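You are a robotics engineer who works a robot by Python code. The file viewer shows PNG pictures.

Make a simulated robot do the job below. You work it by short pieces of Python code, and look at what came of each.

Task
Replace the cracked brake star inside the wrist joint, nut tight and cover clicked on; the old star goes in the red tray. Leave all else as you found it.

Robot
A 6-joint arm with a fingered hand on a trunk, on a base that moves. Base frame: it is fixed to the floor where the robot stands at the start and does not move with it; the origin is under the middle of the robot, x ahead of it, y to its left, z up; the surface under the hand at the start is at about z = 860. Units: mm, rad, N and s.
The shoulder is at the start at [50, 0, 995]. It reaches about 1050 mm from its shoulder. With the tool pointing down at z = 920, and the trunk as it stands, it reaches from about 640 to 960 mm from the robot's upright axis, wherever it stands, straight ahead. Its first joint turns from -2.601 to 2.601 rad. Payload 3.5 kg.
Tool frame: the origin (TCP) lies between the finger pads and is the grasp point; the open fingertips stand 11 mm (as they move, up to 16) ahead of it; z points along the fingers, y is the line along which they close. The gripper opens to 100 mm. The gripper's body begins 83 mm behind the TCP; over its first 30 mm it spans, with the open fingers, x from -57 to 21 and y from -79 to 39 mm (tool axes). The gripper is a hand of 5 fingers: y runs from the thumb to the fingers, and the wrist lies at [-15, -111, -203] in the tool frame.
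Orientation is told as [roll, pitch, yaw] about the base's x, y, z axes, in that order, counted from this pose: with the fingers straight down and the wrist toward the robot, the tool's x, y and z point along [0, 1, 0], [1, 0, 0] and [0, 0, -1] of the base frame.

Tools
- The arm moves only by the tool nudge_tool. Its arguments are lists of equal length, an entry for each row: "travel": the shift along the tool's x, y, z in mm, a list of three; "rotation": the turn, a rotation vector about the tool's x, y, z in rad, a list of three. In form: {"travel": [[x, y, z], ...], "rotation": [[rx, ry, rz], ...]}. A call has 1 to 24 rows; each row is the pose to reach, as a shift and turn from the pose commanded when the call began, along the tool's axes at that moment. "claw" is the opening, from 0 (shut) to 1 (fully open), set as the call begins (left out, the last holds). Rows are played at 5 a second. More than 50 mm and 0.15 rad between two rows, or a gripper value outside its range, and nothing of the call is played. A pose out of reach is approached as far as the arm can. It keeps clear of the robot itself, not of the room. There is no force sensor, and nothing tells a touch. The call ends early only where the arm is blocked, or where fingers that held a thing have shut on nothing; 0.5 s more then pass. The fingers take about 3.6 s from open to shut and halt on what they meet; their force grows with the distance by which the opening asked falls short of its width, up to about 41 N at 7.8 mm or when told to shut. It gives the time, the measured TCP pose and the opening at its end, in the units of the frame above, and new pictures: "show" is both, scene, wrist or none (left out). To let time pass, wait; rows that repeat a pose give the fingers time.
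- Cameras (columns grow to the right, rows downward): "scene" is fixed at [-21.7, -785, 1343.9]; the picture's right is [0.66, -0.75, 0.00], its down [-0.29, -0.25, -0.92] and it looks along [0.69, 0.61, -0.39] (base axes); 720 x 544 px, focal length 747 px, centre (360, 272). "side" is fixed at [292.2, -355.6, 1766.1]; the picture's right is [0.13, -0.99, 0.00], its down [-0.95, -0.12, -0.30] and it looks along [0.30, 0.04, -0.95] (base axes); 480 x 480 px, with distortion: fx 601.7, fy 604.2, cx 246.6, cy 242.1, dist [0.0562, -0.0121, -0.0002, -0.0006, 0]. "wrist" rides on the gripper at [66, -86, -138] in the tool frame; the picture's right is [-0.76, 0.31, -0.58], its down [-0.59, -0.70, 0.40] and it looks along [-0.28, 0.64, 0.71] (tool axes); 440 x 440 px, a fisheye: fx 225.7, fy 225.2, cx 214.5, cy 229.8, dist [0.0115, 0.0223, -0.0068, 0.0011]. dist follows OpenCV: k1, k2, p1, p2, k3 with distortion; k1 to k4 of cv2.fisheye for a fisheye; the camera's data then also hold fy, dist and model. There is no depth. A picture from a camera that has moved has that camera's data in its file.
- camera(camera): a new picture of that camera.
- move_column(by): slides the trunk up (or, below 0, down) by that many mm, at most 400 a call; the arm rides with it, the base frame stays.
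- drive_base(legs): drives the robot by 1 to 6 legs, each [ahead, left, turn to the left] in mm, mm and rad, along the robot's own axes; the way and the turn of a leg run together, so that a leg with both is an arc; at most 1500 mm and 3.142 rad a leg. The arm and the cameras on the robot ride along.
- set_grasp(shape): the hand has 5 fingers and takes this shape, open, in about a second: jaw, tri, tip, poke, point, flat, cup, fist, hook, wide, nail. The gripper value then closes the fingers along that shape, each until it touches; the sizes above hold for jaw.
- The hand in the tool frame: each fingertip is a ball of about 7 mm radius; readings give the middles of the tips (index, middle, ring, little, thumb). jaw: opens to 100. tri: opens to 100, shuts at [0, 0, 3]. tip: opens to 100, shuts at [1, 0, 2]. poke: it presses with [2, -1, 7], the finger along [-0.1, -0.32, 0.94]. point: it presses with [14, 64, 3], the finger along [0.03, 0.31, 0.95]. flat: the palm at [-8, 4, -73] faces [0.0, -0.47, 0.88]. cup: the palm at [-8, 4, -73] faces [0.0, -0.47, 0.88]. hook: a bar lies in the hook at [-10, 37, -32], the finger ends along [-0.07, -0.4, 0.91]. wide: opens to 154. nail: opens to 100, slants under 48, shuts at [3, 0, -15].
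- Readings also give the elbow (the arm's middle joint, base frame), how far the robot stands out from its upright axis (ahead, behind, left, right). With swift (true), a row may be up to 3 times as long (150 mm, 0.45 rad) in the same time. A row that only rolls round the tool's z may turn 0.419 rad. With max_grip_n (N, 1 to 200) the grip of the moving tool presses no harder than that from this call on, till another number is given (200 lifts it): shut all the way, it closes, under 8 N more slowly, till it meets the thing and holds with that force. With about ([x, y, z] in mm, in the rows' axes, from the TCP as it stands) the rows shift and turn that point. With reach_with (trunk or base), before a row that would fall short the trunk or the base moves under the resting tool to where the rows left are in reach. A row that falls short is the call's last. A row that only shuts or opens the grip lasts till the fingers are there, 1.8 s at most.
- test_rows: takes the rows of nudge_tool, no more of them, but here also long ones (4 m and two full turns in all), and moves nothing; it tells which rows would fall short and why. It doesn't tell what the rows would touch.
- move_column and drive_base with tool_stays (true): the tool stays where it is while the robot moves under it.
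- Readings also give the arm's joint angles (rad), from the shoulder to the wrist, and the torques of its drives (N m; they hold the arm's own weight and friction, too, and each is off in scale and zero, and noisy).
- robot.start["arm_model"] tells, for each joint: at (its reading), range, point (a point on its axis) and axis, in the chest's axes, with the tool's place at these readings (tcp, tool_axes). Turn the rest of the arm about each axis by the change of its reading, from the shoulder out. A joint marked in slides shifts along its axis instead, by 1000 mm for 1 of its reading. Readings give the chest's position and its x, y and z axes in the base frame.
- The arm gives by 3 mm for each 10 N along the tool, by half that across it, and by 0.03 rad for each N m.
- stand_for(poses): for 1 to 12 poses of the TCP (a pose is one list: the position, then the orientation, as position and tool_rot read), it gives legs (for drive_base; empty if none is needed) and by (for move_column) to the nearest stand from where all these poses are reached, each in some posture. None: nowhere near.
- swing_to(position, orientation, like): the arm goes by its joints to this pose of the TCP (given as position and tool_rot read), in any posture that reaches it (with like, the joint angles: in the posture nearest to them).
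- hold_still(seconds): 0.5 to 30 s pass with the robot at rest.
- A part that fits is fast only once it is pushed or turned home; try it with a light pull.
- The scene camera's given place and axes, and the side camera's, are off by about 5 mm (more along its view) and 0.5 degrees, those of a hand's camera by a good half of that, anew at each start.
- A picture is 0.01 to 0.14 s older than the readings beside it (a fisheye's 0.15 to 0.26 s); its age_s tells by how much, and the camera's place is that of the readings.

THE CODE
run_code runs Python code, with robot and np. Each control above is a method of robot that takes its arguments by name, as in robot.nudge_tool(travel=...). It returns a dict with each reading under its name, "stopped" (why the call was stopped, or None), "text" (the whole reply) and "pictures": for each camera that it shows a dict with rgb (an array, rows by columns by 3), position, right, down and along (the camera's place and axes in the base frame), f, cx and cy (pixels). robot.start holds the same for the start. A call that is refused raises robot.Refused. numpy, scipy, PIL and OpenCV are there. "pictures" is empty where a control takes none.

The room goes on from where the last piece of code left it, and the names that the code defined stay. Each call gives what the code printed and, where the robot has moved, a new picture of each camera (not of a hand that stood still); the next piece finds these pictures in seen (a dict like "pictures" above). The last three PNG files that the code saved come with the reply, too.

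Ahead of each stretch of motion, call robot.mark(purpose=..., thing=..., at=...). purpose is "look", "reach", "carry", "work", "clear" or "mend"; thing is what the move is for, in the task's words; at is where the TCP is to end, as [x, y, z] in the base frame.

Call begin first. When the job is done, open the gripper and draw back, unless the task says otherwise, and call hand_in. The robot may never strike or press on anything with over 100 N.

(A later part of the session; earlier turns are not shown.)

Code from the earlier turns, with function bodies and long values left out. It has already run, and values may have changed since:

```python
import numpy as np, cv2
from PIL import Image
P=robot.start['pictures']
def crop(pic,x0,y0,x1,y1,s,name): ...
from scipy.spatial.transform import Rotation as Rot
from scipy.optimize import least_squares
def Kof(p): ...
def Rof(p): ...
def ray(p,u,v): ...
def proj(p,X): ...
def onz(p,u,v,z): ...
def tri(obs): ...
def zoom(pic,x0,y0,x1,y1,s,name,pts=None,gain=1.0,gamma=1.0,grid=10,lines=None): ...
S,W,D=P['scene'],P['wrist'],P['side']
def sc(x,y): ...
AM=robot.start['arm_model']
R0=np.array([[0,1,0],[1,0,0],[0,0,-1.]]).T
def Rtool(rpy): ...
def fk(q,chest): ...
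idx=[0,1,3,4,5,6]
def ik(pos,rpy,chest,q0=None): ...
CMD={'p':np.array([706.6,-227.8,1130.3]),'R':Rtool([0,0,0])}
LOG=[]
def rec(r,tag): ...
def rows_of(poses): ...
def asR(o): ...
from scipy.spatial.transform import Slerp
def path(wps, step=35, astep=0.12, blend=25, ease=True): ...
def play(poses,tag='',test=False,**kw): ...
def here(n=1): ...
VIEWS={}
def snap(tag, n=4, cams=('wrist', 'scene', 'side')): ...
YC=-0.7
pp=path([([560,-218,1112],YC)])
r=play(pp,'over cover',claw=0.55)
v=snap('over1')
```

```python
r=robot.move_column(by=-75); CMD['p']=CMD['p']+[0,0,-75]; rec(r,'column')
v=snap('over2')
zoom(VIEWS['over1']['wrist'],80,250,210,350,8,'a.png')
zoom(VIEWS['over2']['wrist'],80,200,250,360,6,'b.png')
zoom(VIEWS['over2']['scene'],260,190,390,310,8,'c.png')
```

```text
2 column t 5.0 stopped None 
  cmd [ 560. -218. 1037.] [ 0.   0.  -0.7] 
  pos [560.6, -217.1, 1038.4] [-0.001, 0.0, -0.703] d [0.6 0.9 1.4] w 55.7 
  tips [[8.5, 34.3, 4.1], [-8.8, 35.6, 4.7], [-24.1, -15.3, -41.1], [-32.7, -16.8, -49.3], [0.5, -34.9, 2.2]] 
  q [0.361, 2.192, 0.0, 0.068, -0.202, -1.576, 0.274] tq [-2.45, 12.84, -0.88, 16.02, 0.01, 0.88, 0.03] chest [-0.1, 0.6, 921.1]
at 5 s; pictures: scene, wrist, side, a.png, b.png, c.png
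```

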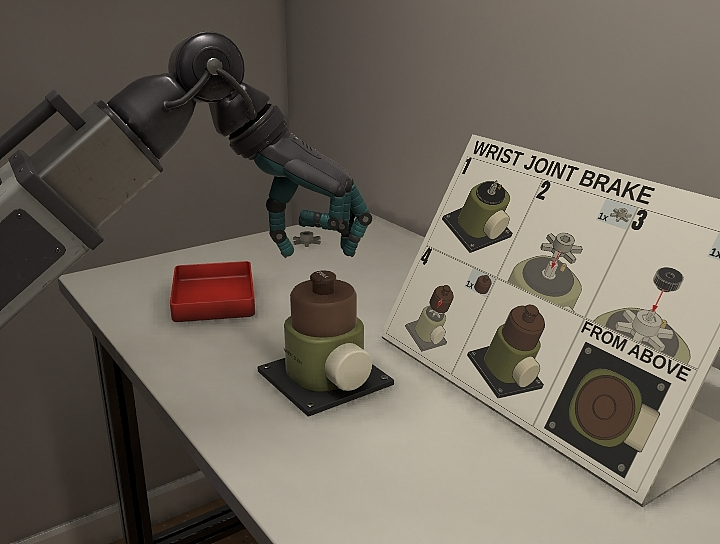

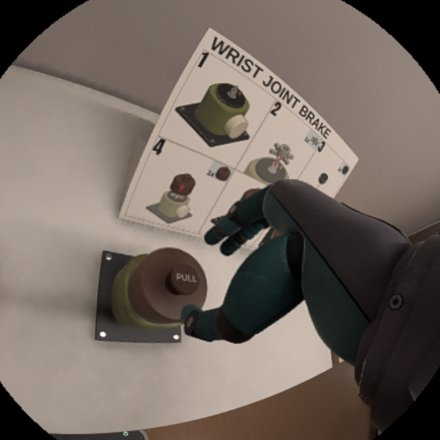

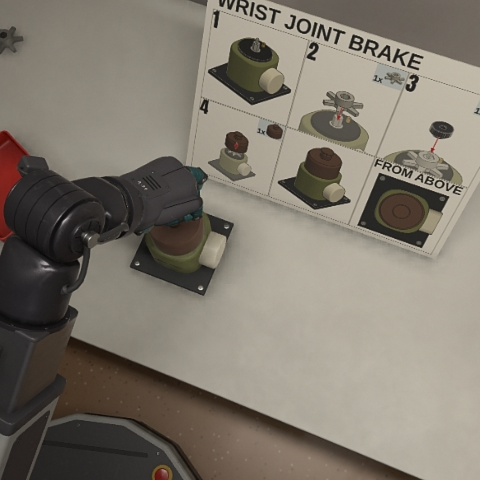

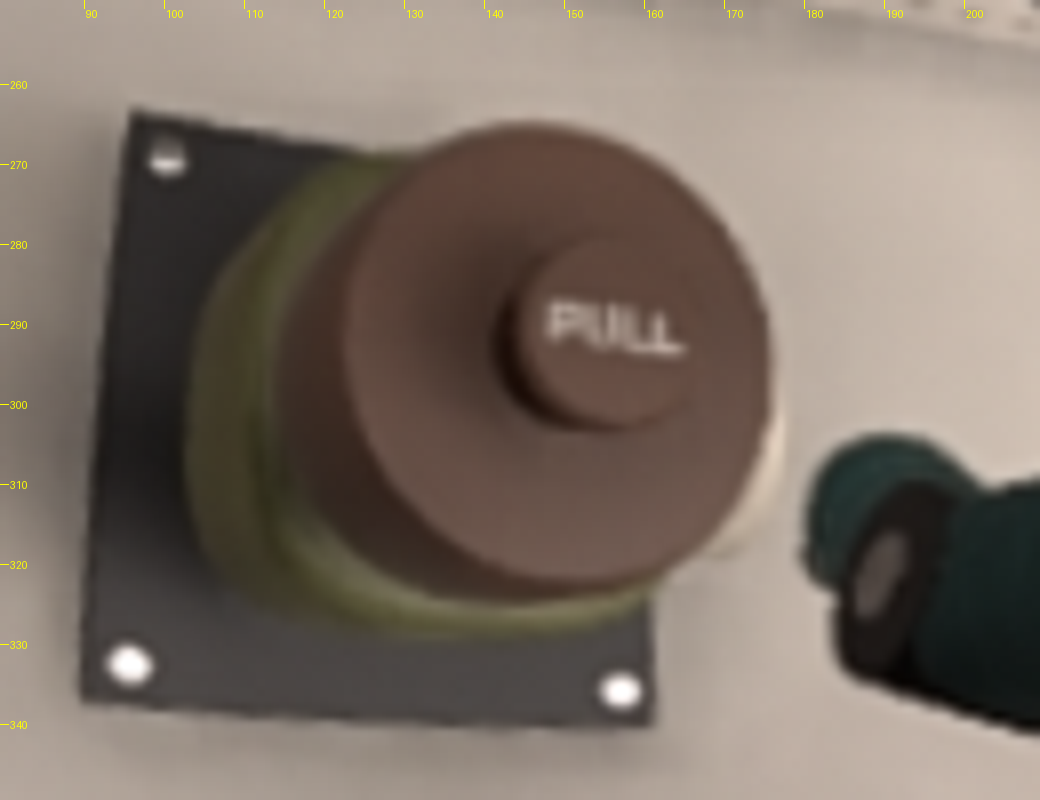

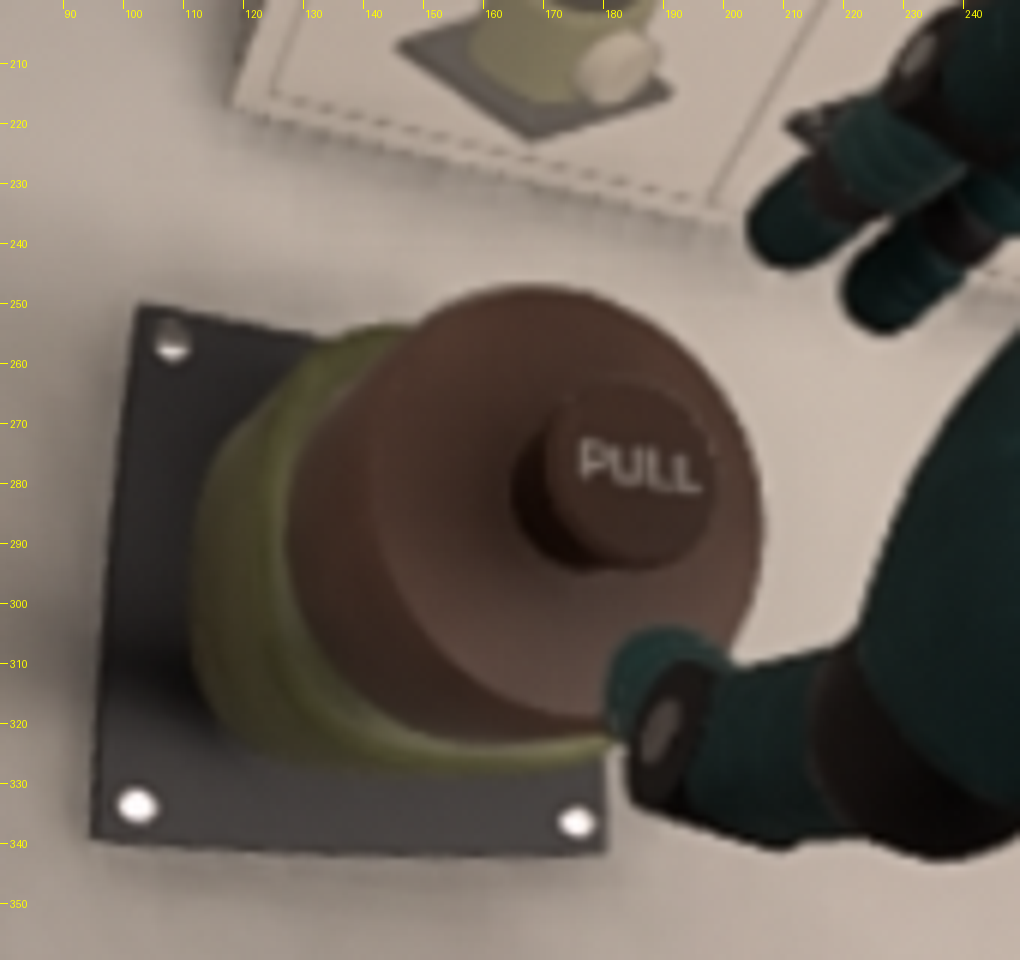

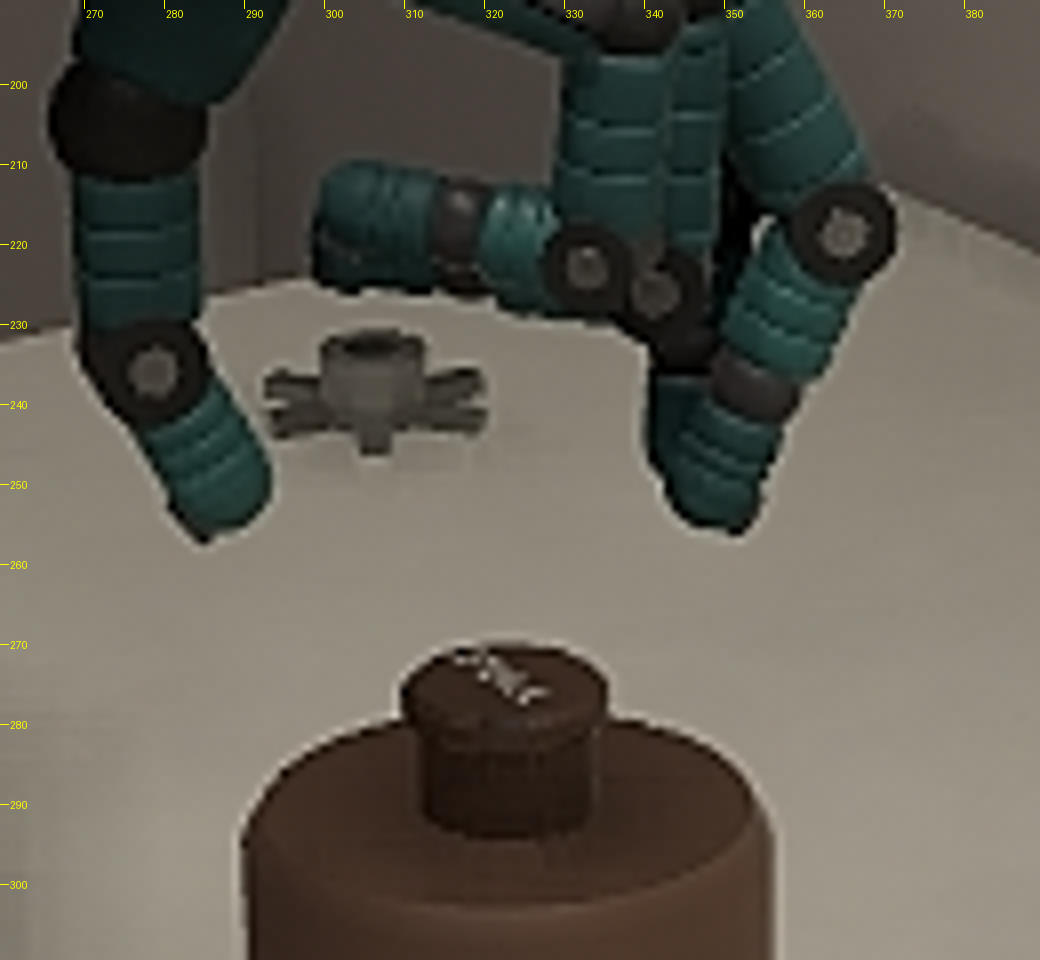

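```python
V=VIEWS
b1=np.array([691.5,-199,862.]); b2=np.array([590.7,-609,862.]); b3=np.array([830.1,-237.8,1127.3])
eu=(b2-b1)/np.linalg.norm(b2-b1); ev=(b3-b1); ev-=eu*(ev@eu); ev/=np.linalg.norm(ev)
def rectify(p,o,eu,ev,u0,u1,v0,v1,res):
    us=np.arange(u0,u1,res); vs=np.arange(v1,v0,-res); U,Vv=np.meshgrid(us,vs)
    X=o+U[...,None]*eu+Vv[...,None]*ev
    uv=proj(p,X.reshape(-1,3)).reshape(X.shape[0],X.shape[1],2).astype(np.float32)
    return cv2.remap(np.asarray(p['rgb'],np.float32),uv[...,0],uv[...,1],cv2.INTER_CUBIC),uv
keys=[('over2','side'),('over2','scene'),('start','wrist'),('over1','wrist'),('over2','wrist')]
RB={k:rectify(V[k[0]][k[1]],b1,eu,ev,-25,440,-25,325,1.0) for k in keys}
ims=[np.clip(RB[k][0],0,255).astype(np.uint8) for k in keys]; ims.append(ims[0]*0)
Image.fromarray(np.vstack([np.hstack(ims[:3]),np.hstack(ims[3:])])).save('a.png')
RP={k:rectify(V[k[0]][k[1]],np.array([560,-218,867.]),np.array([0,-1.,0]),np.array([1.,0,0]),-100,100,-100,100,0.5) for k in keys}
ims=[np.clip(RP[k][0],0,255).astype(np.uint8) for k in keys]; ims.append(ims[0]*0)
Image.fromarray(np.vstack([np.hstack(ims[:3]),np.hstack(ims[3:])])).save('b.png')
for t in V:
    r=V[t]['r']; w=V[t]['wrist']; R=Rtool(r['tool_rot'])
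    print(t,R.T@(w['position']-r['position']),(Rof(w)@R).round(4).tolist())
```

```text
start [  66.238  -87.362 -137.521] [[-0.7554, 0.3067, -0.579], [-0.5901, -0.7026, 0.3977], [-0.2848, 0.6421, 0.7118]]
over1 [  66.881  -86.418 -138.567] [[-0.7572, 0.3076, -0.5762], [-0.5893, -0.7022, 0.3996], [-0.2817, 0.6421, 0.713]]
over2 [  64.875  -86.158 -137.065] [[-0.7575, 0.3066, -0.5764], [-0.5885, -0.7028, 0.3997], [-0.2826, 0.642, 0.7128]]
at 5 s; pictures: a.png, b.png
```

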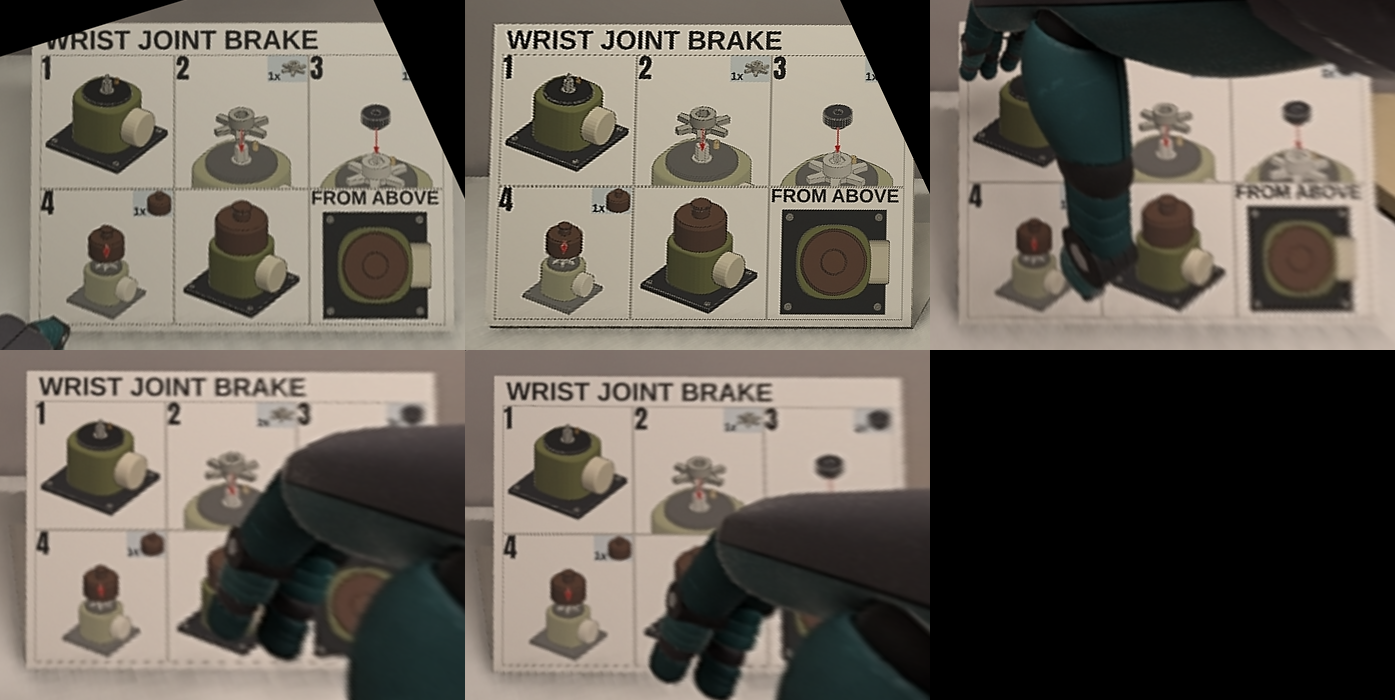

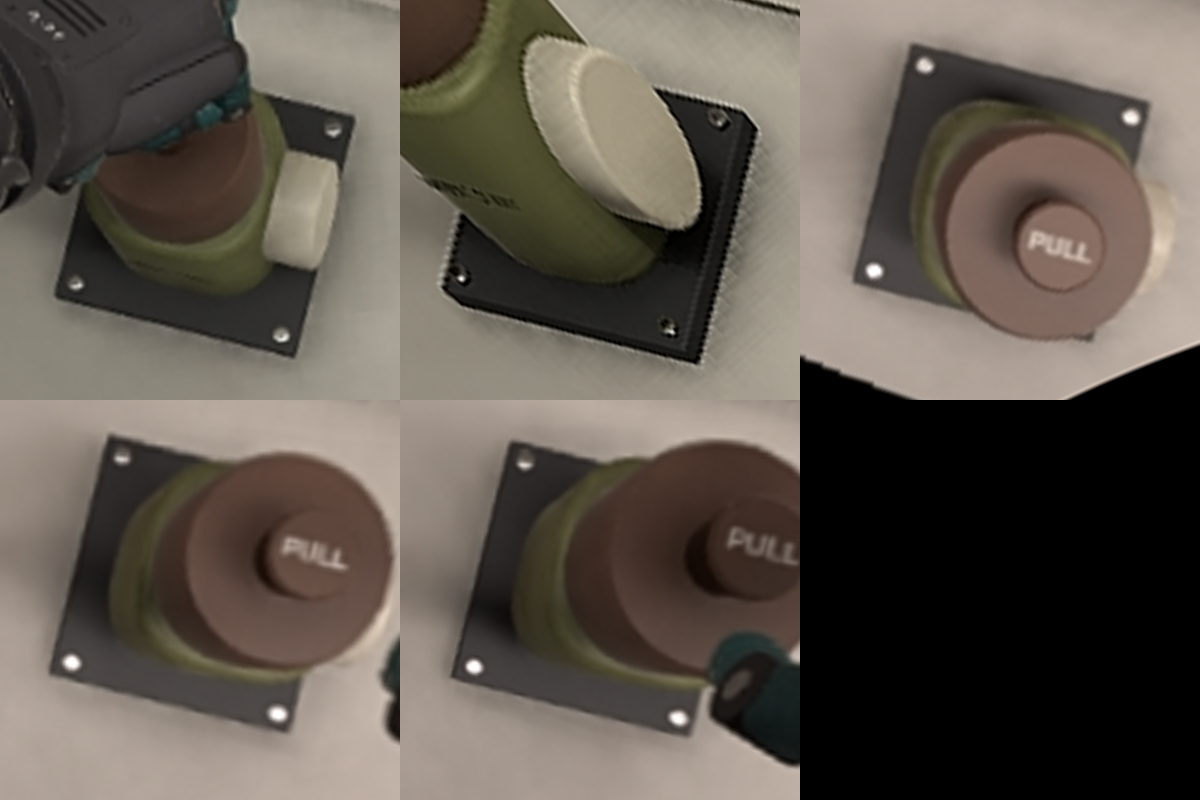

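```python
def gray(a): return np.asarray(a,np.float32).mean(2)
REF=cv2.GaussianBlur(gray(RB[('over2','side')][0]),(0,0),1.2)
FE=[(85,41),(160,40),(230,41),(300,41),(50,69),(183,69),(317,69),(107,88),(52,150),(112,170),(140,128),(287,72),(241,122),(244,155),(376,116),(50,203),(152,205),(106,243),(106,295),(190,287),(245,308),(290,283),(240,215),(330,200),(420,200),(330,310),(420,310),(375,264),(376,166)]
def subpix(m):
    y,x=np.unravel_index(np.argmax(m),m.shape)
    if x in(0,m.shape[1]-1) or y in(0,m.shape[0]-1): return None
    dx=(m[y,x-1]-m[y,x+1])/(2*(m[y,x-1]-2*m[y,x]+m[y,x+1])); dy=(m[y-1,x]-m[y+1,x])/(2*(m[y-1,x]-2*m[y,x]+m[y+1,x]))
    return x+dx,y+dy,m[y,x]
OBS=[]  # (view, cam, point, u, v, sigma)
def board_obs(tag,cam,thr=0.88):
    im,uv=rectify(V[tag][cam],b1,eu,ev,-25,440,-25,325,1.0)
    g=cv2.GaussianBlur(gray(im),(0,0),1.2 if cam!='wrist' else 0.6); h=15; s=13; n=0
    for i,(x,y) in enumerate(FE):
        if y-h-s<0 or x-h-s<0: continue
        m=cv2.matchTemplate(g[y-h-s:y+h+s+1,x-h-s:x+h+s+1],REF[y-h:y+h+1,x-h:x+h+1],cv2.TM_CCOEFF_NORMED); q=subpix(m)
        if q is None or q[2]<thr: continue
        X=b1+(x+q[0]-s-25)*eu+(325-(y+q[1]-s))*ev; u,v_=proj(V[tag][cam],X)[0]
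        OBS.append((tag,cam,'B%d'%i,u,v_,0.3)); n+=1
    return n
for k in keys: print(k,board_obs(*k))
def fromRP(k,x,y):
    X=np.array([560,-218,867.])+(-100+x*0.5)*np.array([0,-1.,0])+(100-y*0.5)*np.array([1.,0,0]); return proj(V[k[0]][k[1]],X)[0]
def add(tag,cam,name,u,v_,s=0.4): OBS.append((tag,cam,name,u,v_,s))
for n,u,v_ in [('sA',136.8,262.7),('sB',200,287.1),('sC',226,225.9),('knob',172.3,214.8)]: add('over2','side',n,u,v_)
for n,u,v_ in [('sA',266.3,365.8),('sB',309.7,403.9),('sC',383.8,376.8),('knob',322.6,275.5),('star',306,232.7)]: add('over2','scene',n,u,v_,0.5)
for n,u,v_ in [('sA',36.6,378),('sD',79.8,332.4),('sC',127.4,375.1),('knob',92.5,399.3),('star',43,130)]: add('start','wrist',n,u,v_)
for n,u,v_ in [('sA',95.7,332.5),('sD',100.5,269.1),('sB',157,335.8)]: add('over1','wrist',n,u,v_)
for n,u,v_ in [('sA',102.3,333.7),('sD',108.3,256.5),('sB',175.5,336.4),('knob',184.6,278.3)]: add('over2','wrist',n,u,v_)
# fingertips (tool-fixed points)
TOBS=[('over2','wrist',0,211.2,237.0),('over2','wrist',1,226.9,248.0),('over2','scene',1,348.5,249.6),('over2','scene',4,286.7,249.3)]
def nominal():
    ts=[];Rs=[]
    for t in V:
        if 'wrist' not in V[t]: continue
        r=V[t]['r']; w=V[t]['wrist']; R=Rtool(r['tool_rot']); ts.append(R.T@(w['position']-r['position'])); Rs.append(Rof(w)@R)
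    return np.mean(ts,0),Rot.from_matrix(Rs).mean().as_matrix()
def toolpose(tag):
    tN,RN=nominal(); r=V[tag]['r']; w=V[tag]['wrist']
    R1=Rtool(r['tool_rot']); R2=Rof(w).T@RN
    R=Rot.from_matrix([R1,R2]).mean(weights=[2,1]).as_matrix()
    return (2*np.array(r['position'])+(w['position']-R@tN))/3,R
def setpose(p,pos,M):
    q=dict(p); q['position']=pos; q['right'],q['down'],q['along']=M; return q
rv=lambda x:Rot.from_rotvec(x).as_matrix()
CAL={}
def BA():
    tags=sorted({o[0] for o in OBS if o[1]=='wrist'}|{o[0] for o in TOBS}); names=sorted({o[2] for o in OBS if sum(1 for a in OBS if a[2]==o[2])>1})
    tN,RN=nominal(); TP={t:toolpose(t) for t in tags}
    X0=np.array([tri([(V[o[0]][o[1]],o[3],o[4]) for o in OBS if o[2]==n])[0] for n in names]); ni={n:i for i,n in enumerate(names)}
    G={}
    for o in OBS:
        if o[2] in ni: G.setdefault((o[0],o[1]),[]).append(o)
    def unpack(x):
        C={c:setpose(V['start'][c],V['start'][c]['position']+x[6*i:6*i+3],rv(x[6*i+3:6*i+6])@Rof(V['start'][c])) for i,c in enumerate(('scene','side'))}
        tw=tN+x[12:15]; Rw=rv(x[15:18])@RN; T={}
        for i,t in enumerate(tags):
            d=x[18+6*i:24+6*i]; T[t]=(TP[t][0]+d[:3],rv(d[3:])@TP[t][1])
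        return C,tw,Rw,T,X0+x[18+6*len(tags):].reshape(-1,3)
    def f(x,parts=False):
        C,tw,Rw,T,X=unpack(x); res=[]; pr={}
        cam=lambda t,c: C[c] if c!='wrist' else setpose(V[t]['wrist'],T[t][0]+T[t][1]@tw,Rw@T[t][1].T)
        for (t,c),L in G.items():
            e=(proj(cam(t,c),X[[ni[o[2]] for o in L]])-[[o[3],o[4]] for o in L]); pr[(t,c)]=np.sqrt((e**2).mean()).round(2); res.append((e/np.array([o[5] for o in L])[:,None]).ravel())
        for t,c,i,u,v_ in TOBS:
            e=proj(cam(t,c),T[t][0]+T[t][1]@np.array(V[t]['r']['fingertips'][i]))[0]-[u,v_]; res.append(e/0.8); pr[(t,c,i)]=e.round(1)
        zs=[X[ni[n],2] for n in('sA','sB','sC','sD')]; res.append((np.array(zs)-np.mean(zs))/0.2)
        res+= [x[0:3]/4,x[3:6]/0.007,x[6:9]/4,x[9:12]/0.007,x[12:15]/2.5,x[15:18]/0.004]
        for i in range(len(tags)): res+=[x[18+6*i:21+6*i]/0.35,x[21+6*i:24+6*i]/0.0012]
        return pr if parts else np.concatenate(res)
    x0=np.zeros(18+6*len(tags)+3*len(names)); s=least_squares(f,x0,loss='soft_l1',f_scale=2.0,x_scale='jac')
    C,tw,Rw,T,X=unpack(s.x); CAL.update(C=C,tw=tw,Rw=Rw,T=T,X={n:X[ni[n]] for n in names})
    sd=np.sqrt(np.diag(np.linalg.inv(s.jac.T@s.jac)))
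    print('cams',s.x[:18].reshape(3,6)*[1,1,1,1e3,1e3,1e3],'\nsd',sd[:18].reshape(3,6)*[1,1,1,1e3,1e3,1e3]); print(f(s.x,True))
    for n in names:
        if n[0]!='B': print(n,X[ni[n]],sd[18+6*len(tags)+3*ni[n]:][:3])
    print('centre',np.mean([X[ni[n]] for n in('sA','sB','sC','sD')],0))
def cam(tag,c):
    if c!='wrist': q=dict(CAL['C'][c]); q['rgb']=V[tag][c]['rgb']; return q
    p,R=CAL['T'][tag] if tag in CAL['T'] else toolpose(tag)
    return setpose(V[tag]['wrist'],p+R@CAL['tw'],CAL['Rw']@R.T)
BA()
```

```text
('over2', 'side') 29
('over2', 'scene') 28
('start', 'wrist') 16
('over1', 'wrist') 19
('over2', 'wrist') 19
cams [[ 5.394 -0.72   0.81   1.825 -4.266  3.208]
 [ 1.903 -1.059 -0.516 -7.393 -0.387 -0.526]
 [ 0.007  0.72  -1.224  0.602 -4.247  2.392]] 
sd [[2.45  2.431 2.25  2.468 2.5   2.55 ]
 [2.263 2.31  2.093 2.501 2.661 2.465]
 [0.666 0.586 0.731 2.13  2.326 2.013]]
{('over2', 'side'): np.float64(0.08), ('over2', 'scene'): np.float64(0.09), ('start', 'wrist'): np.float64(0.12), ('over1', 'wrist'): np.float64(0.08), ('over2', 'wrist'): np.float64(0.13), ('over2', 'wrist', 0): array([-0.2,  0.1]), ('over2', 'wrist', 1): array([-1.1, -0.5]), ('over2', 'scene', 1): array([0.2, 0.1]), ('over2', 'scene', 4): array([ 0.2, -1.4])}
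knob [ 566.006 -220.271  998.555] [0.571 0.648 0.944]
sA [ 527.309 -156.205  869.361] [0.666 0.746 1.103]
sB [ 501.571 -258.667  869.342] [0.75  0.859 1.095]
sC [ 604.391 -284.596  869.384] [0.799 0.864 1.102]
sD [ 629.898 -181.503  869.375] [0.701 0.759 1.112]
star [897.674 142.908 876.517] [2.604 2.622 2.713]
centre [ 565.792 -220.243  869.365]
at 5 s; pictures: none, as the robot has not moved
```

```python
AX=np.array([565.9,-220.25])
def circ(c,r,z,n=48):
    a=np.linspace(0,2*np.pi,n+1); return np.stack([c[0]+r*np.cos(a),c[1]+r*np.sin(a),np.full(n+1,z)],1)
def view(tag,c,X,half,s=None,shapes=(),pts=None,size=700,**kw):
    p=cam(tag,c); u,v_=proj(p,X)[0]; d=np.linalg.norm(np.array(X)-p['position']); h=int(half*p['f']/d)+1
    x0,y0=int(u)-h,int(v_)-h
    im=zoom(p,x0,y0,x0+2*h,y0+2*h,size/(2*h),None,lines=[proj(p,sh) for sh in shapes],pts=None if pts is None else proj(p,pts),**kw)
    return im.resize((size,size))
def save(ims,name):
    o=Image.new('RGB',(sum(i.width for i in ims),max(i.height for i in ims))); x=0
    for i in ims: o.paste(i,(x,0)); x+=i.width
    o.save(name)
sh=[circ(AX,15.5,998.5),circ(AX,13,981),circ(AX,39.5,980),circ(AX,39.5,937)]
save([view('over1','scene',[*AX,965],60,shapes=sh),view('over2','wrist',[*AX,965],60,shapes=sh)],'a.png')
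c=cam('over1','scene')
X=CAL['X']; ctr=np.mean([X[n] for n in('sA','sB','sC','sD')],0)
sq=lambda z:np.array([[*(ctr+(X[n]-ctr)*61/53)[:2],z] for n in('sA','sB','sC','sD','sA')])
save([view('over1','scene',[*AX,880],95,shapes=[sq(860),sq(868)],size=1200)],'b.png')
```

```text
at 5 s; pictures: a.png, b.png
```

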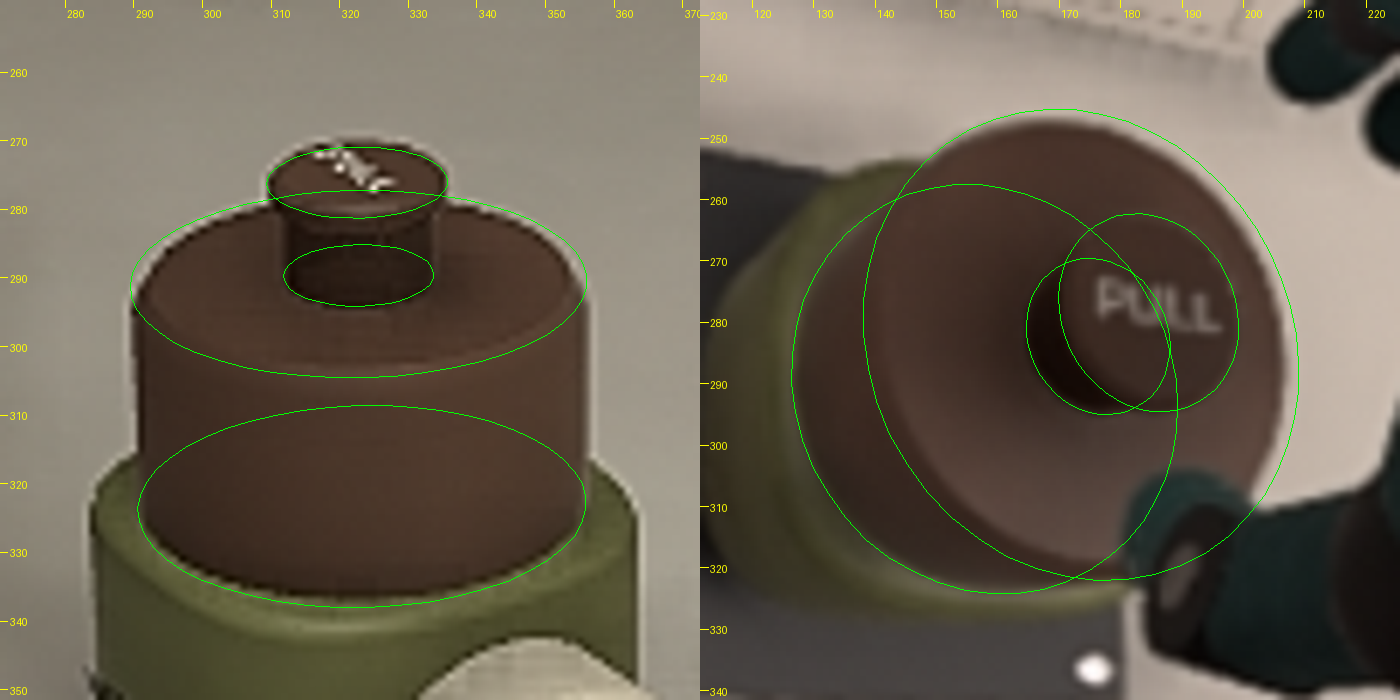

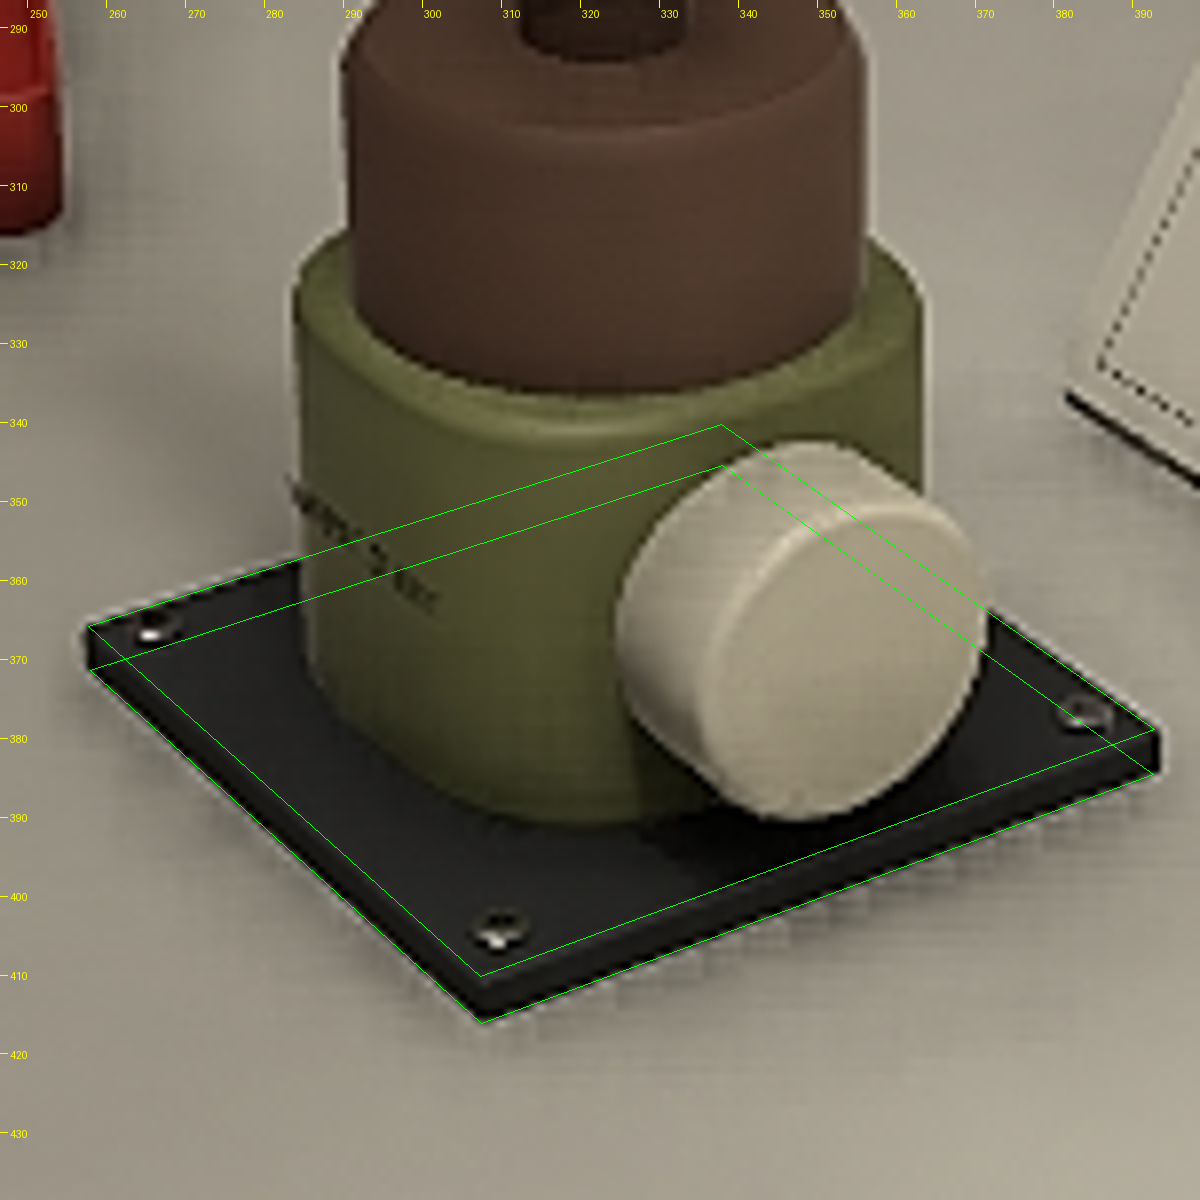

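```python
print({t:(CAL['T'][t][0]-V[t]['cp'],Rot.from_matrix(CAL['T'][t][1]@V[t]['cR'].T).as_rotvec()) for t in CAL['T']})
CMD['p']=CMD['p']+[0.3,0.4,0.8]
def tcp_for(c,z,yaw,off=(0,1.2)):
    return np.array([c[0],c[1],z])-Rtool([0,0,yaw])@np.array([off[0],off[1],0])
g=tcp_for(AX,993.3,YC)
robot.mark(purpose='reach',thing='cover',at=g.tolist())
r=play(path([(g+[0,0,18],YC),(g,YC)],step=14,blend=8),'at knob')
r=play(here(1),'close',claw=0.0,max_grip_n=35)
v=snap('cover_grip')
save([view('cover_grip','scene',[*AX,985],55),view('cover_grip','wrist',[*AX,985],55,gamma=0.7)],'a.png')
```

```text
{'over1': (array([0.05 , 0.851, 0.919]), array([ 0.   ,  0.002, -0.004])), 'over2': (array([0.575, 0.574, 1.696]), array([-0.001, -0.   , -0.002])), 'start': (array([-0.168, -0.056,  0.347]), array([ 0.   , -0.002, -0.   ]))}
3 at knob t 6.4 stopped None 
  cmd [ 564.982 -219.477  993.3  ] [ 0.   0.  -0.7] 
  pos [566.1, -219.1, 993.0] [-0.001, 0.0, -0.703] d [ 1.118  0.377 -0.3  ] w 55.7 
  tips [[8.5, 34.3, 4.1], [-8.8, 35.6, 4.7], [-24.1, -15.3, -41.1], [-32.7, -16.8, -49.3], [0.5, -34.9, 2.2]] 
  q [0.361, 2.117, 0.0, 0.047, -0.202, -1.503, 0.29] tq [-2.2, 13.48, -0.63, 14.76, 0.02, 0.85, -0.01] chest [-0.1, 0.6, 921.0]
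4 close t 8.9 stopped None 
  cmd [ 564.982 -219.477  993.3  ] [ 0.   0.  -0.7] 
  pos [565.8, -218.3, 991.4] [-0.003, 0.0, -0.703] d [ 0.818  1.177 -1.9  ] w 14.4 
  tips [[9.1, 15.4, 3.2], [-8.0, 14.7, 2.8], [-22.6, -18.5, -47.6], [-32.0, -18.2, -55.9], [1.3, -16.7, 1.3]] 
  q [0.36, 2.117, 0.0, 0.047, -0.204, -1.503, 0.29] tq [-2.63, 14.75, -0.61, 13.96, 0.01, 0.75, 0.0] chest [0.1, 0.5, 921.0]
at 9 s; pictures: scene, wrist, side, a.png
```

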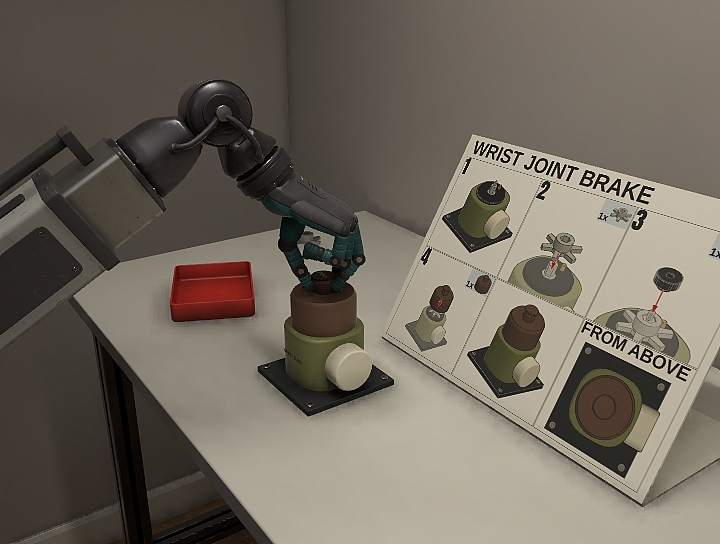

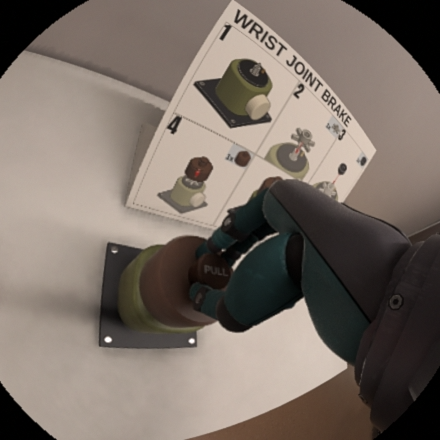

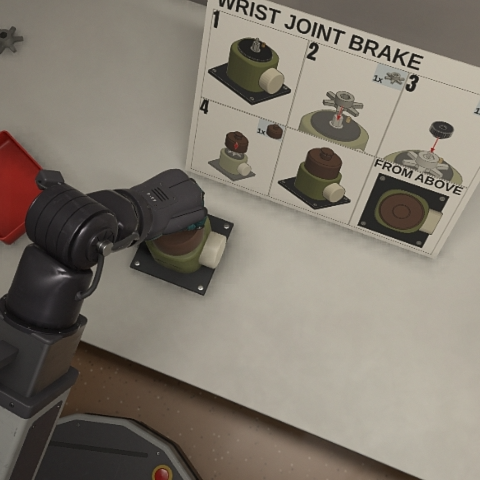

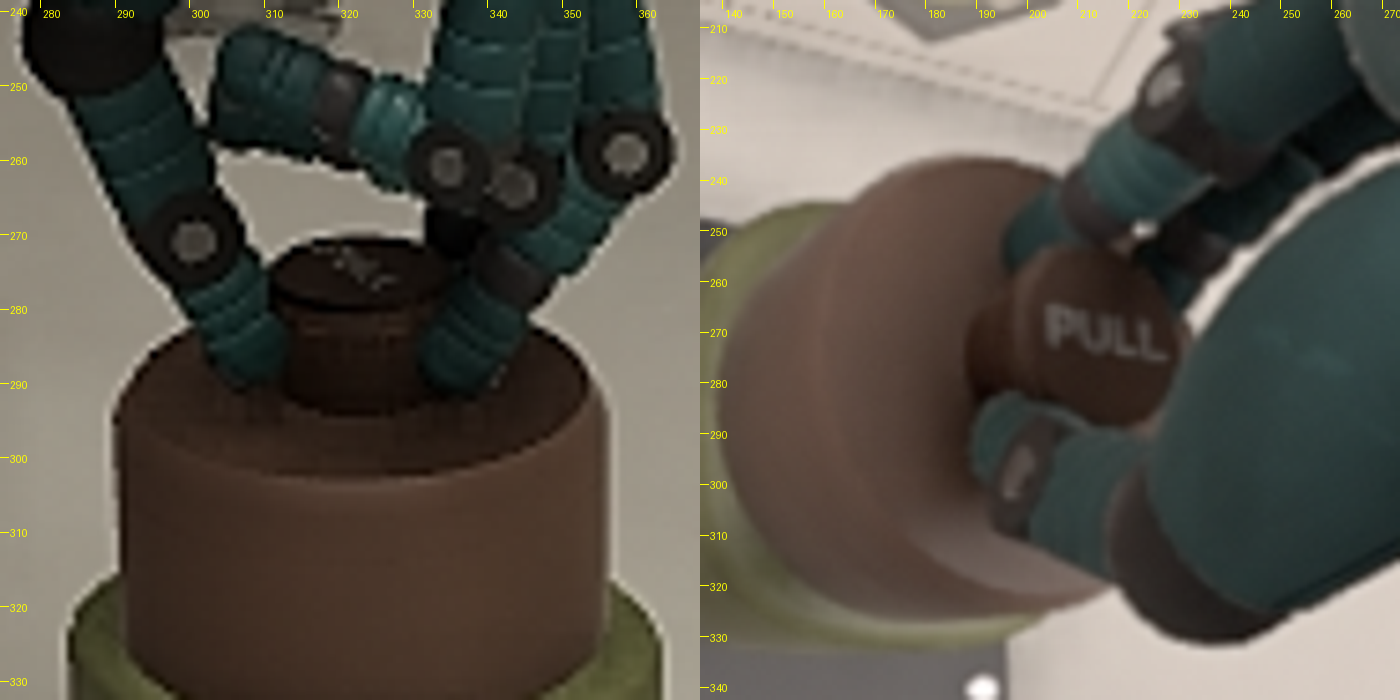

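```python
G_COVER=CMD['p'].copy()
robot.mark(purpose='work',thing='cover',at=(G_COVER+[0,0,58]).tolist())
r=play([(G_COVER+[0,0,dz],CMD['R']) for dz in (2,5,8,11,14,18,23,30,39,48,55,58)],'pull cover')
v=snap('cover_up')
save([view('cover_up','scene',[*AX,1000],85),view('cover_up','wrist',[*AX,1000],85,gamma=0.7)],'a.png')
```

```text
5 pull cover t 11.8 stopped None 
  cmd [ 564.982 -219.477 1051.3  ] [ 0.   0.  -0.7] 
  pos [566.3, -218.8, 1049.6] [-0.001, 0.0, -0.703] d [ 1.318  0.677 -1.7  ] w 9.2 
  tips [[9.6, 8.0, 2.3], [-10.1, 18.1, 5.6], [-23.4, -19.9, -56.0], [-31.7, -17.6, -62.9], [-2.2, -14.7, 2.5]] 
  q [0.36, 2.204, 0.0, 0.08, -0.202, -1.588, 0.272] tq [-2.11, 14.11, -0.53, 17.38, 0.09, 0.85, -0.04] chest [-0.1, 0.6, 921.0]
at 12 s; pictures: scene, wrist, side, a.png
```

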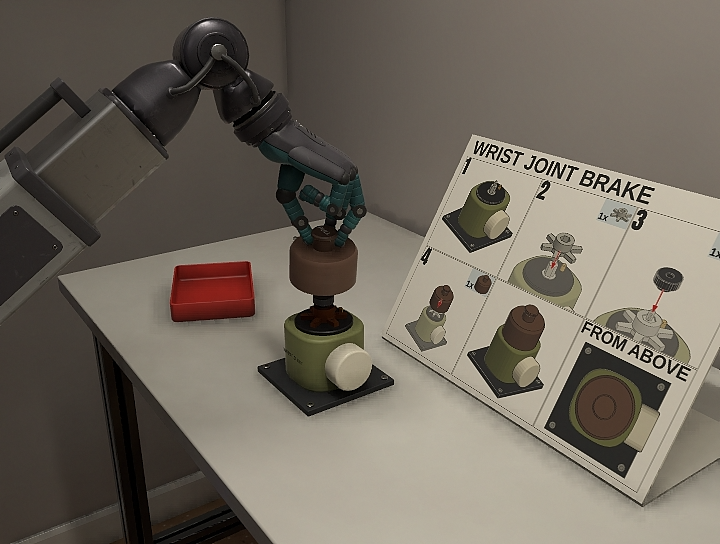

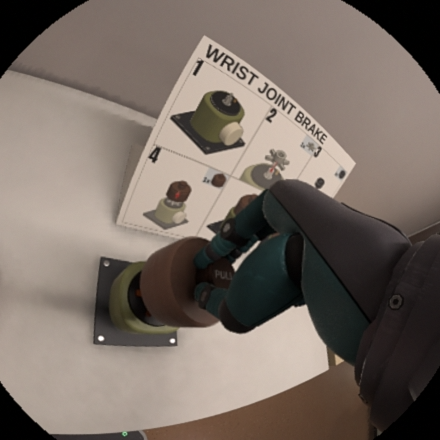

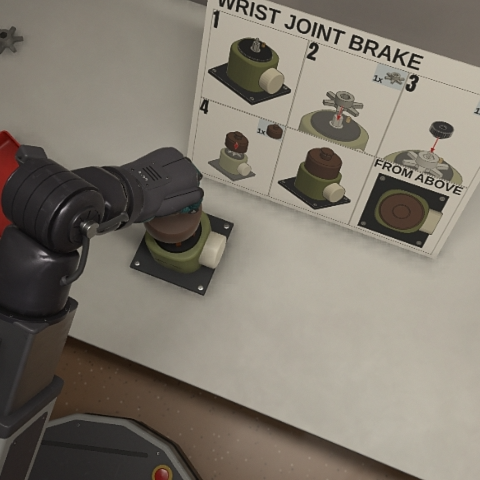

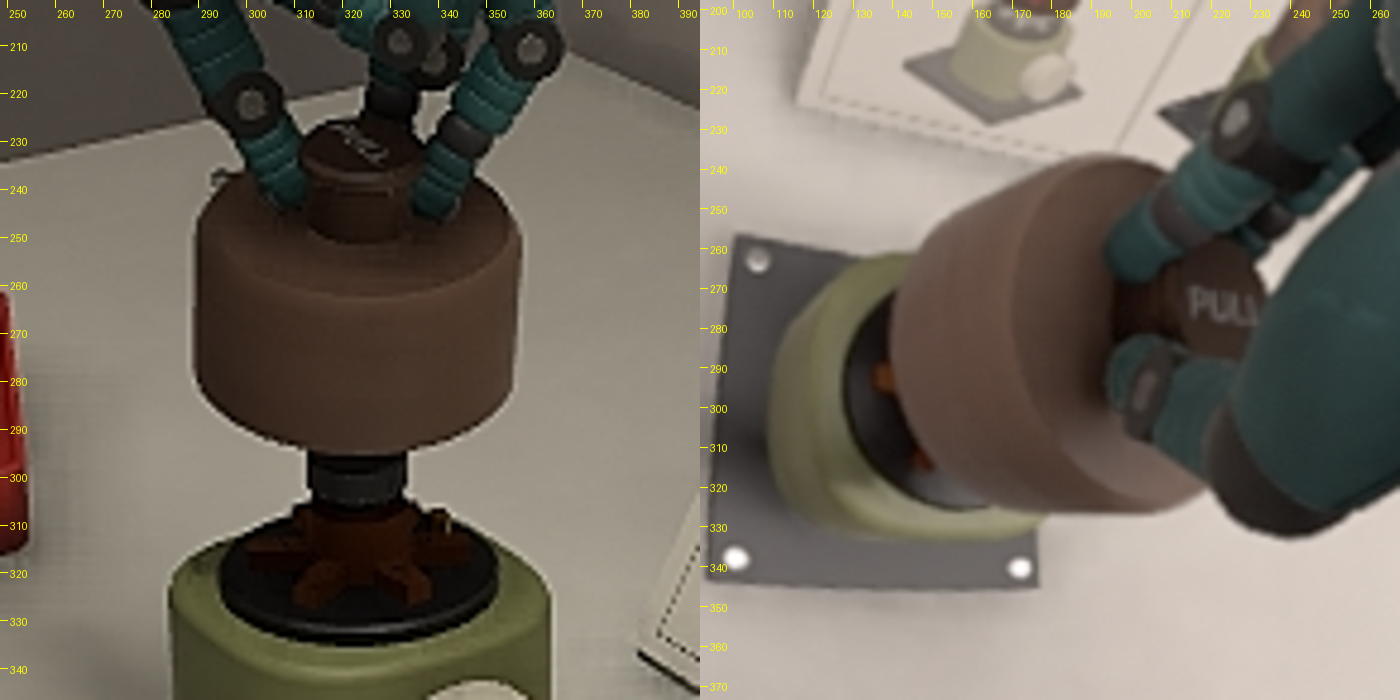

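```python
from scipy.ndimage import map_coordinates, gaussian_filter
from scipy.spatial import ConvexHull
def place(X,c,R): return np.array(X)@R.T+c
def revolve(prof,n=72): return np.vstack([circ((0,0),r,z,n)[:-1] for r,z in prof])
def hull2(p,X):
    uv=proj(p,X); h=ConvexHull(uv); return uv[np.r_[h.vertices,h.vertices[0]]]
def resample(poly,ds=1.5):
    s=np.r_[0,np.cumsum(np.linalg.norm(np.diff(poly,axis=0),axis=1))]; t=np.arange(0,s[-1],ds)
    f=lambda t:np.stack([np.interp(t,s,poly[:,k]) for k in(0,1)],1)
    P_=f(t); T=f(t+0.7)-f(t-0.7); T/=np.linalg.norm(T,axis=1)[:,None]+1e-9
    return P_,np.stack([T[:,1],-T[:,0]],1)
def edges(p,poly,rng=3,thr=6,keep=None):
    P_,N=resample(poly); im=gaussian_filter(np.asarray(p['rgb'],float),(0.5,0.5,0)); ts=np.arange(-rng,rng+0.01,0.2); out=[]
    for a,n in zip(P_,N):
        if keep is not None and not keep(*a): continue
        q=a+ts[:,None]*n
        sm=lambda q:np.stack([map_coordinates(im[...,k],[q[:,1],q[:,0]],order=1) for k in range(3)],1)
        g=np.linalg.norm(sm(q+0.6*n)-sm(q-0.6*n),axis=1); i=np.argmax(g)
        if g[i]>thr and 0<i<len(ts)-1:
            w=np.clip(g-0.7*g[i],0,None)*(abs(ts-ts[i])<1.2); out.append(a+n*(w@ts)/w.sum())
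    return np.array(out).reshape(-1,2)
def dpoly(pts,poly):
    if len(pts)==0: return np.zeros(0)
    a=poly[:-1]; d=np.diff(poly,axis=0); w=pts[:,None]-a[None]; t=np.clip((w*d).sum(2)/((d*d).sum(1)+1e-12),0,1); e=w-t[...,None]*d
    D_=np.linalg.norm(e,axis=2); j=D_.argmin(1); i=np.arange(len(pts)); sg=np.sign(d[j,0]*w[i,j,1]-d[j,1]*w[i,j,0])
    return D_[i,j]*sg
def fit(x0,curves,rngs=(4,2.5,1.5),prior=None,thr=6):
    # curves: list of (camera, fn(x)->2D polyline, keep)
    x=np.array(x0,float)
    for rg in rngs:
        E=[edges(p,fn(x),rg,thr,k) for p,fn,k in curves]
        def f(y):
            r=[dpoly(e,fn(y))/0.4 for e,(p,fn,k) in zip(E,curves)]
            if prior is not None: r.append((y-x0)/prior)
            return np.concatenate(r)
        s=least_squares(f,x,loss='cauchy',f_scale=rg/1.5,diff_step=None,x_scale='jac'); x=s.x
    print('fit',x,'n',[len(e) for e in E],'med',np.median(abs(s.fun))*0.4)
    return x,E
def show(p,X,half,lines=None,pts=None,size=700,**kw):
    u,v_=proj(p,X)[0]; d=np.linalg.norm(np.array(X)-p['position']); h=int(half*p['f']/d)+1; x0,y0=int(u)-h,int(v_)-h
    return zoom(p,x0,y0,x0+2*h,y0+2*h,size/(2*h),None,lines=lines,pts=pts,**kw).resize((size,size))
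# the cover's shape, from the views where it sat on the joint
cs,cw,cw0=cam('over1','scene'),cam('over2','wrist'),cam('over1','wrist')
def coverM(r,h,e=3.): return revolve([(r,0),(r,h-e),(r-0.3*e,h-0.3*e),(r-e,h)])
fn=lambda p:(lambda x:hull2(p,coverM(x[3],x[4])+x[:3]))
x,E=fit([*AX,938,39,42.5],[(cs,fn(cs),lambda u,v:not(306<u<339 and v<290)),(cw,fn(cw),lambda u,v:not(u>178 and v>302)),(cw0,fn(cw0),None)],rngs=(2,1.5))
COV0=x.copy(); CM=coverM(x[3],x[4])
def fitcover(tag,x0,ks=None,kw=None,rngs=(5,3,1.5)):
    cs,cw=cam(tag,'scene'),cam(tag,'wrist')
    fn=lambda p:(lambda x:hull2(p,place(CM,x[:3],rv([x[3],x[4],0]))))
    x,E=fit(x0,[(cs,fn(cs),ks),(cw,fn(cw),kw)],rngs=rngs); R=rv([x[3],x[4],0]); kn=place(circ((0,0),15.5,60),x[:3],R)
    save([show(p,x[:3]+[0,0,25],65,[fn(p)(x),proj(p,kn)],e,gamma=0.8) for p,e in zip((cs,cw),E)],'a.png')
    p,Rt=toolpose(tag); print('in tool: bottom',Rt.T@(x[:3]-p),'axis',Rt.T@R[:,2],'knob',Rt.T@(x[:3]+52*R[:,2]-p)); return x[:3],R
cb,cR=fitcover('cover_up',[AX[0]+1,AX[1]+3,996,0.12,-0.08],ks=lambda u,v:not(298<u<346 and v<255),kw=lambda u,v:u<205)
```

```text
fit [ 565.932 -220.093  937.815   38.914   41.596] n [117, 139, 120] med 0.184308654892879
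fit [ 567.651 -217.529  995.633    0.147   -0.083] n [115, 112] med 0.20400921294468777
in tool: bottom [ 1.776 -0.056 54.169] axis [-0.166  0.031 -0.986] knob [-6.845  1.565  2.914]
at 12 s; pictures: a.png
```

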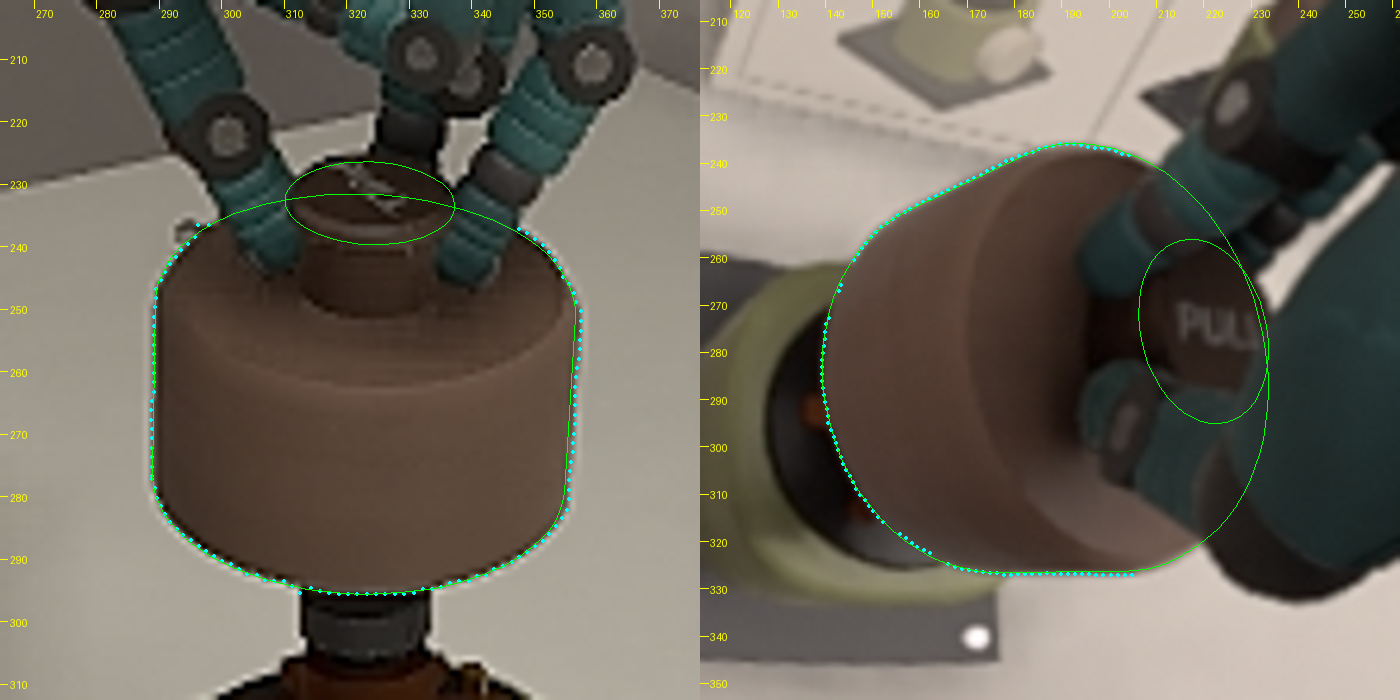

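```python
r=robot.camera(camera='wrist'); print({k:v for k,v in r.items() if k not in('pictures','text')})
d=np.abs(np.asarray(r['pictures']['wrist']['rgb'],float)-V['cover_up']['wrist']['rgb']); print(d[230:330,130:230].mean(),d[230:330,130:230].max())
p,Rt=toolpose('cover_up'); cb_t=Rt.T@(cb-p); ax_t=Rt.T@cR[:,2]
def level(ax_t,yaw):
    R=Rtool([0,0,yaw]); a=R@ax_t; k=np.cross(a,[0,0,1.]); n=np.linalg.norm(k)
    return rv(k/max(n,1e-9)*np.arcsin(n))@R
PC=np.array([450,-470.]); Rl=level(ax_t,YC)
end=np.array([*PC,860.3])-Rl@cb_t; print(end)
pp=path([(CMD['p']+[-45,-95,0],level(ax_t*[.5,.5,1],YC)),(end+[0,0,70],Rl),(end+[0,0,10],Rl)],step=32,blend=30)
print(len(pp),play(pp,test=True)); print(np.array([a for a,b in pp]))
```

```text
{'stopped': None, 'taken': ''}
2.5250416666666666 9.75
[ 453.405 -463.416  913.989]
13 every row is in reach
fingertips at the last pose, as now bent (base frame): [[466.0, -462.0, 920.0], [461.0, -483.0, 920.0], [429.0, -459.0, 981.0], [426.0, -467.0, 990.0], [440.0, -456.0, 921.0]]
[[ 558.679 -232.784 1051.3  ]
 [ 546.072 -259.397 1051.3  ]
 [ 533.466 -286.011 1051.3  ]
 [ 521.237 -312.181 1048.469]
 [ 509.661 -337.582 1040.74 ]
 [ 498.537 -362.452 1029.618]
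 [ 487.428 -387.305 1018.387]
 [ 476.318 -412.157 1007.155]
 [ 465.209 -437.01   995.923]
 [ 456.935 -455.52   980.043]
 [ 453.505 -463.192  956.218]
 [ 453.405 -463.416  934.296]
 [ 453.405 -463.416  923.989]]
at 12 s; pictures: scene, wrist, side
```

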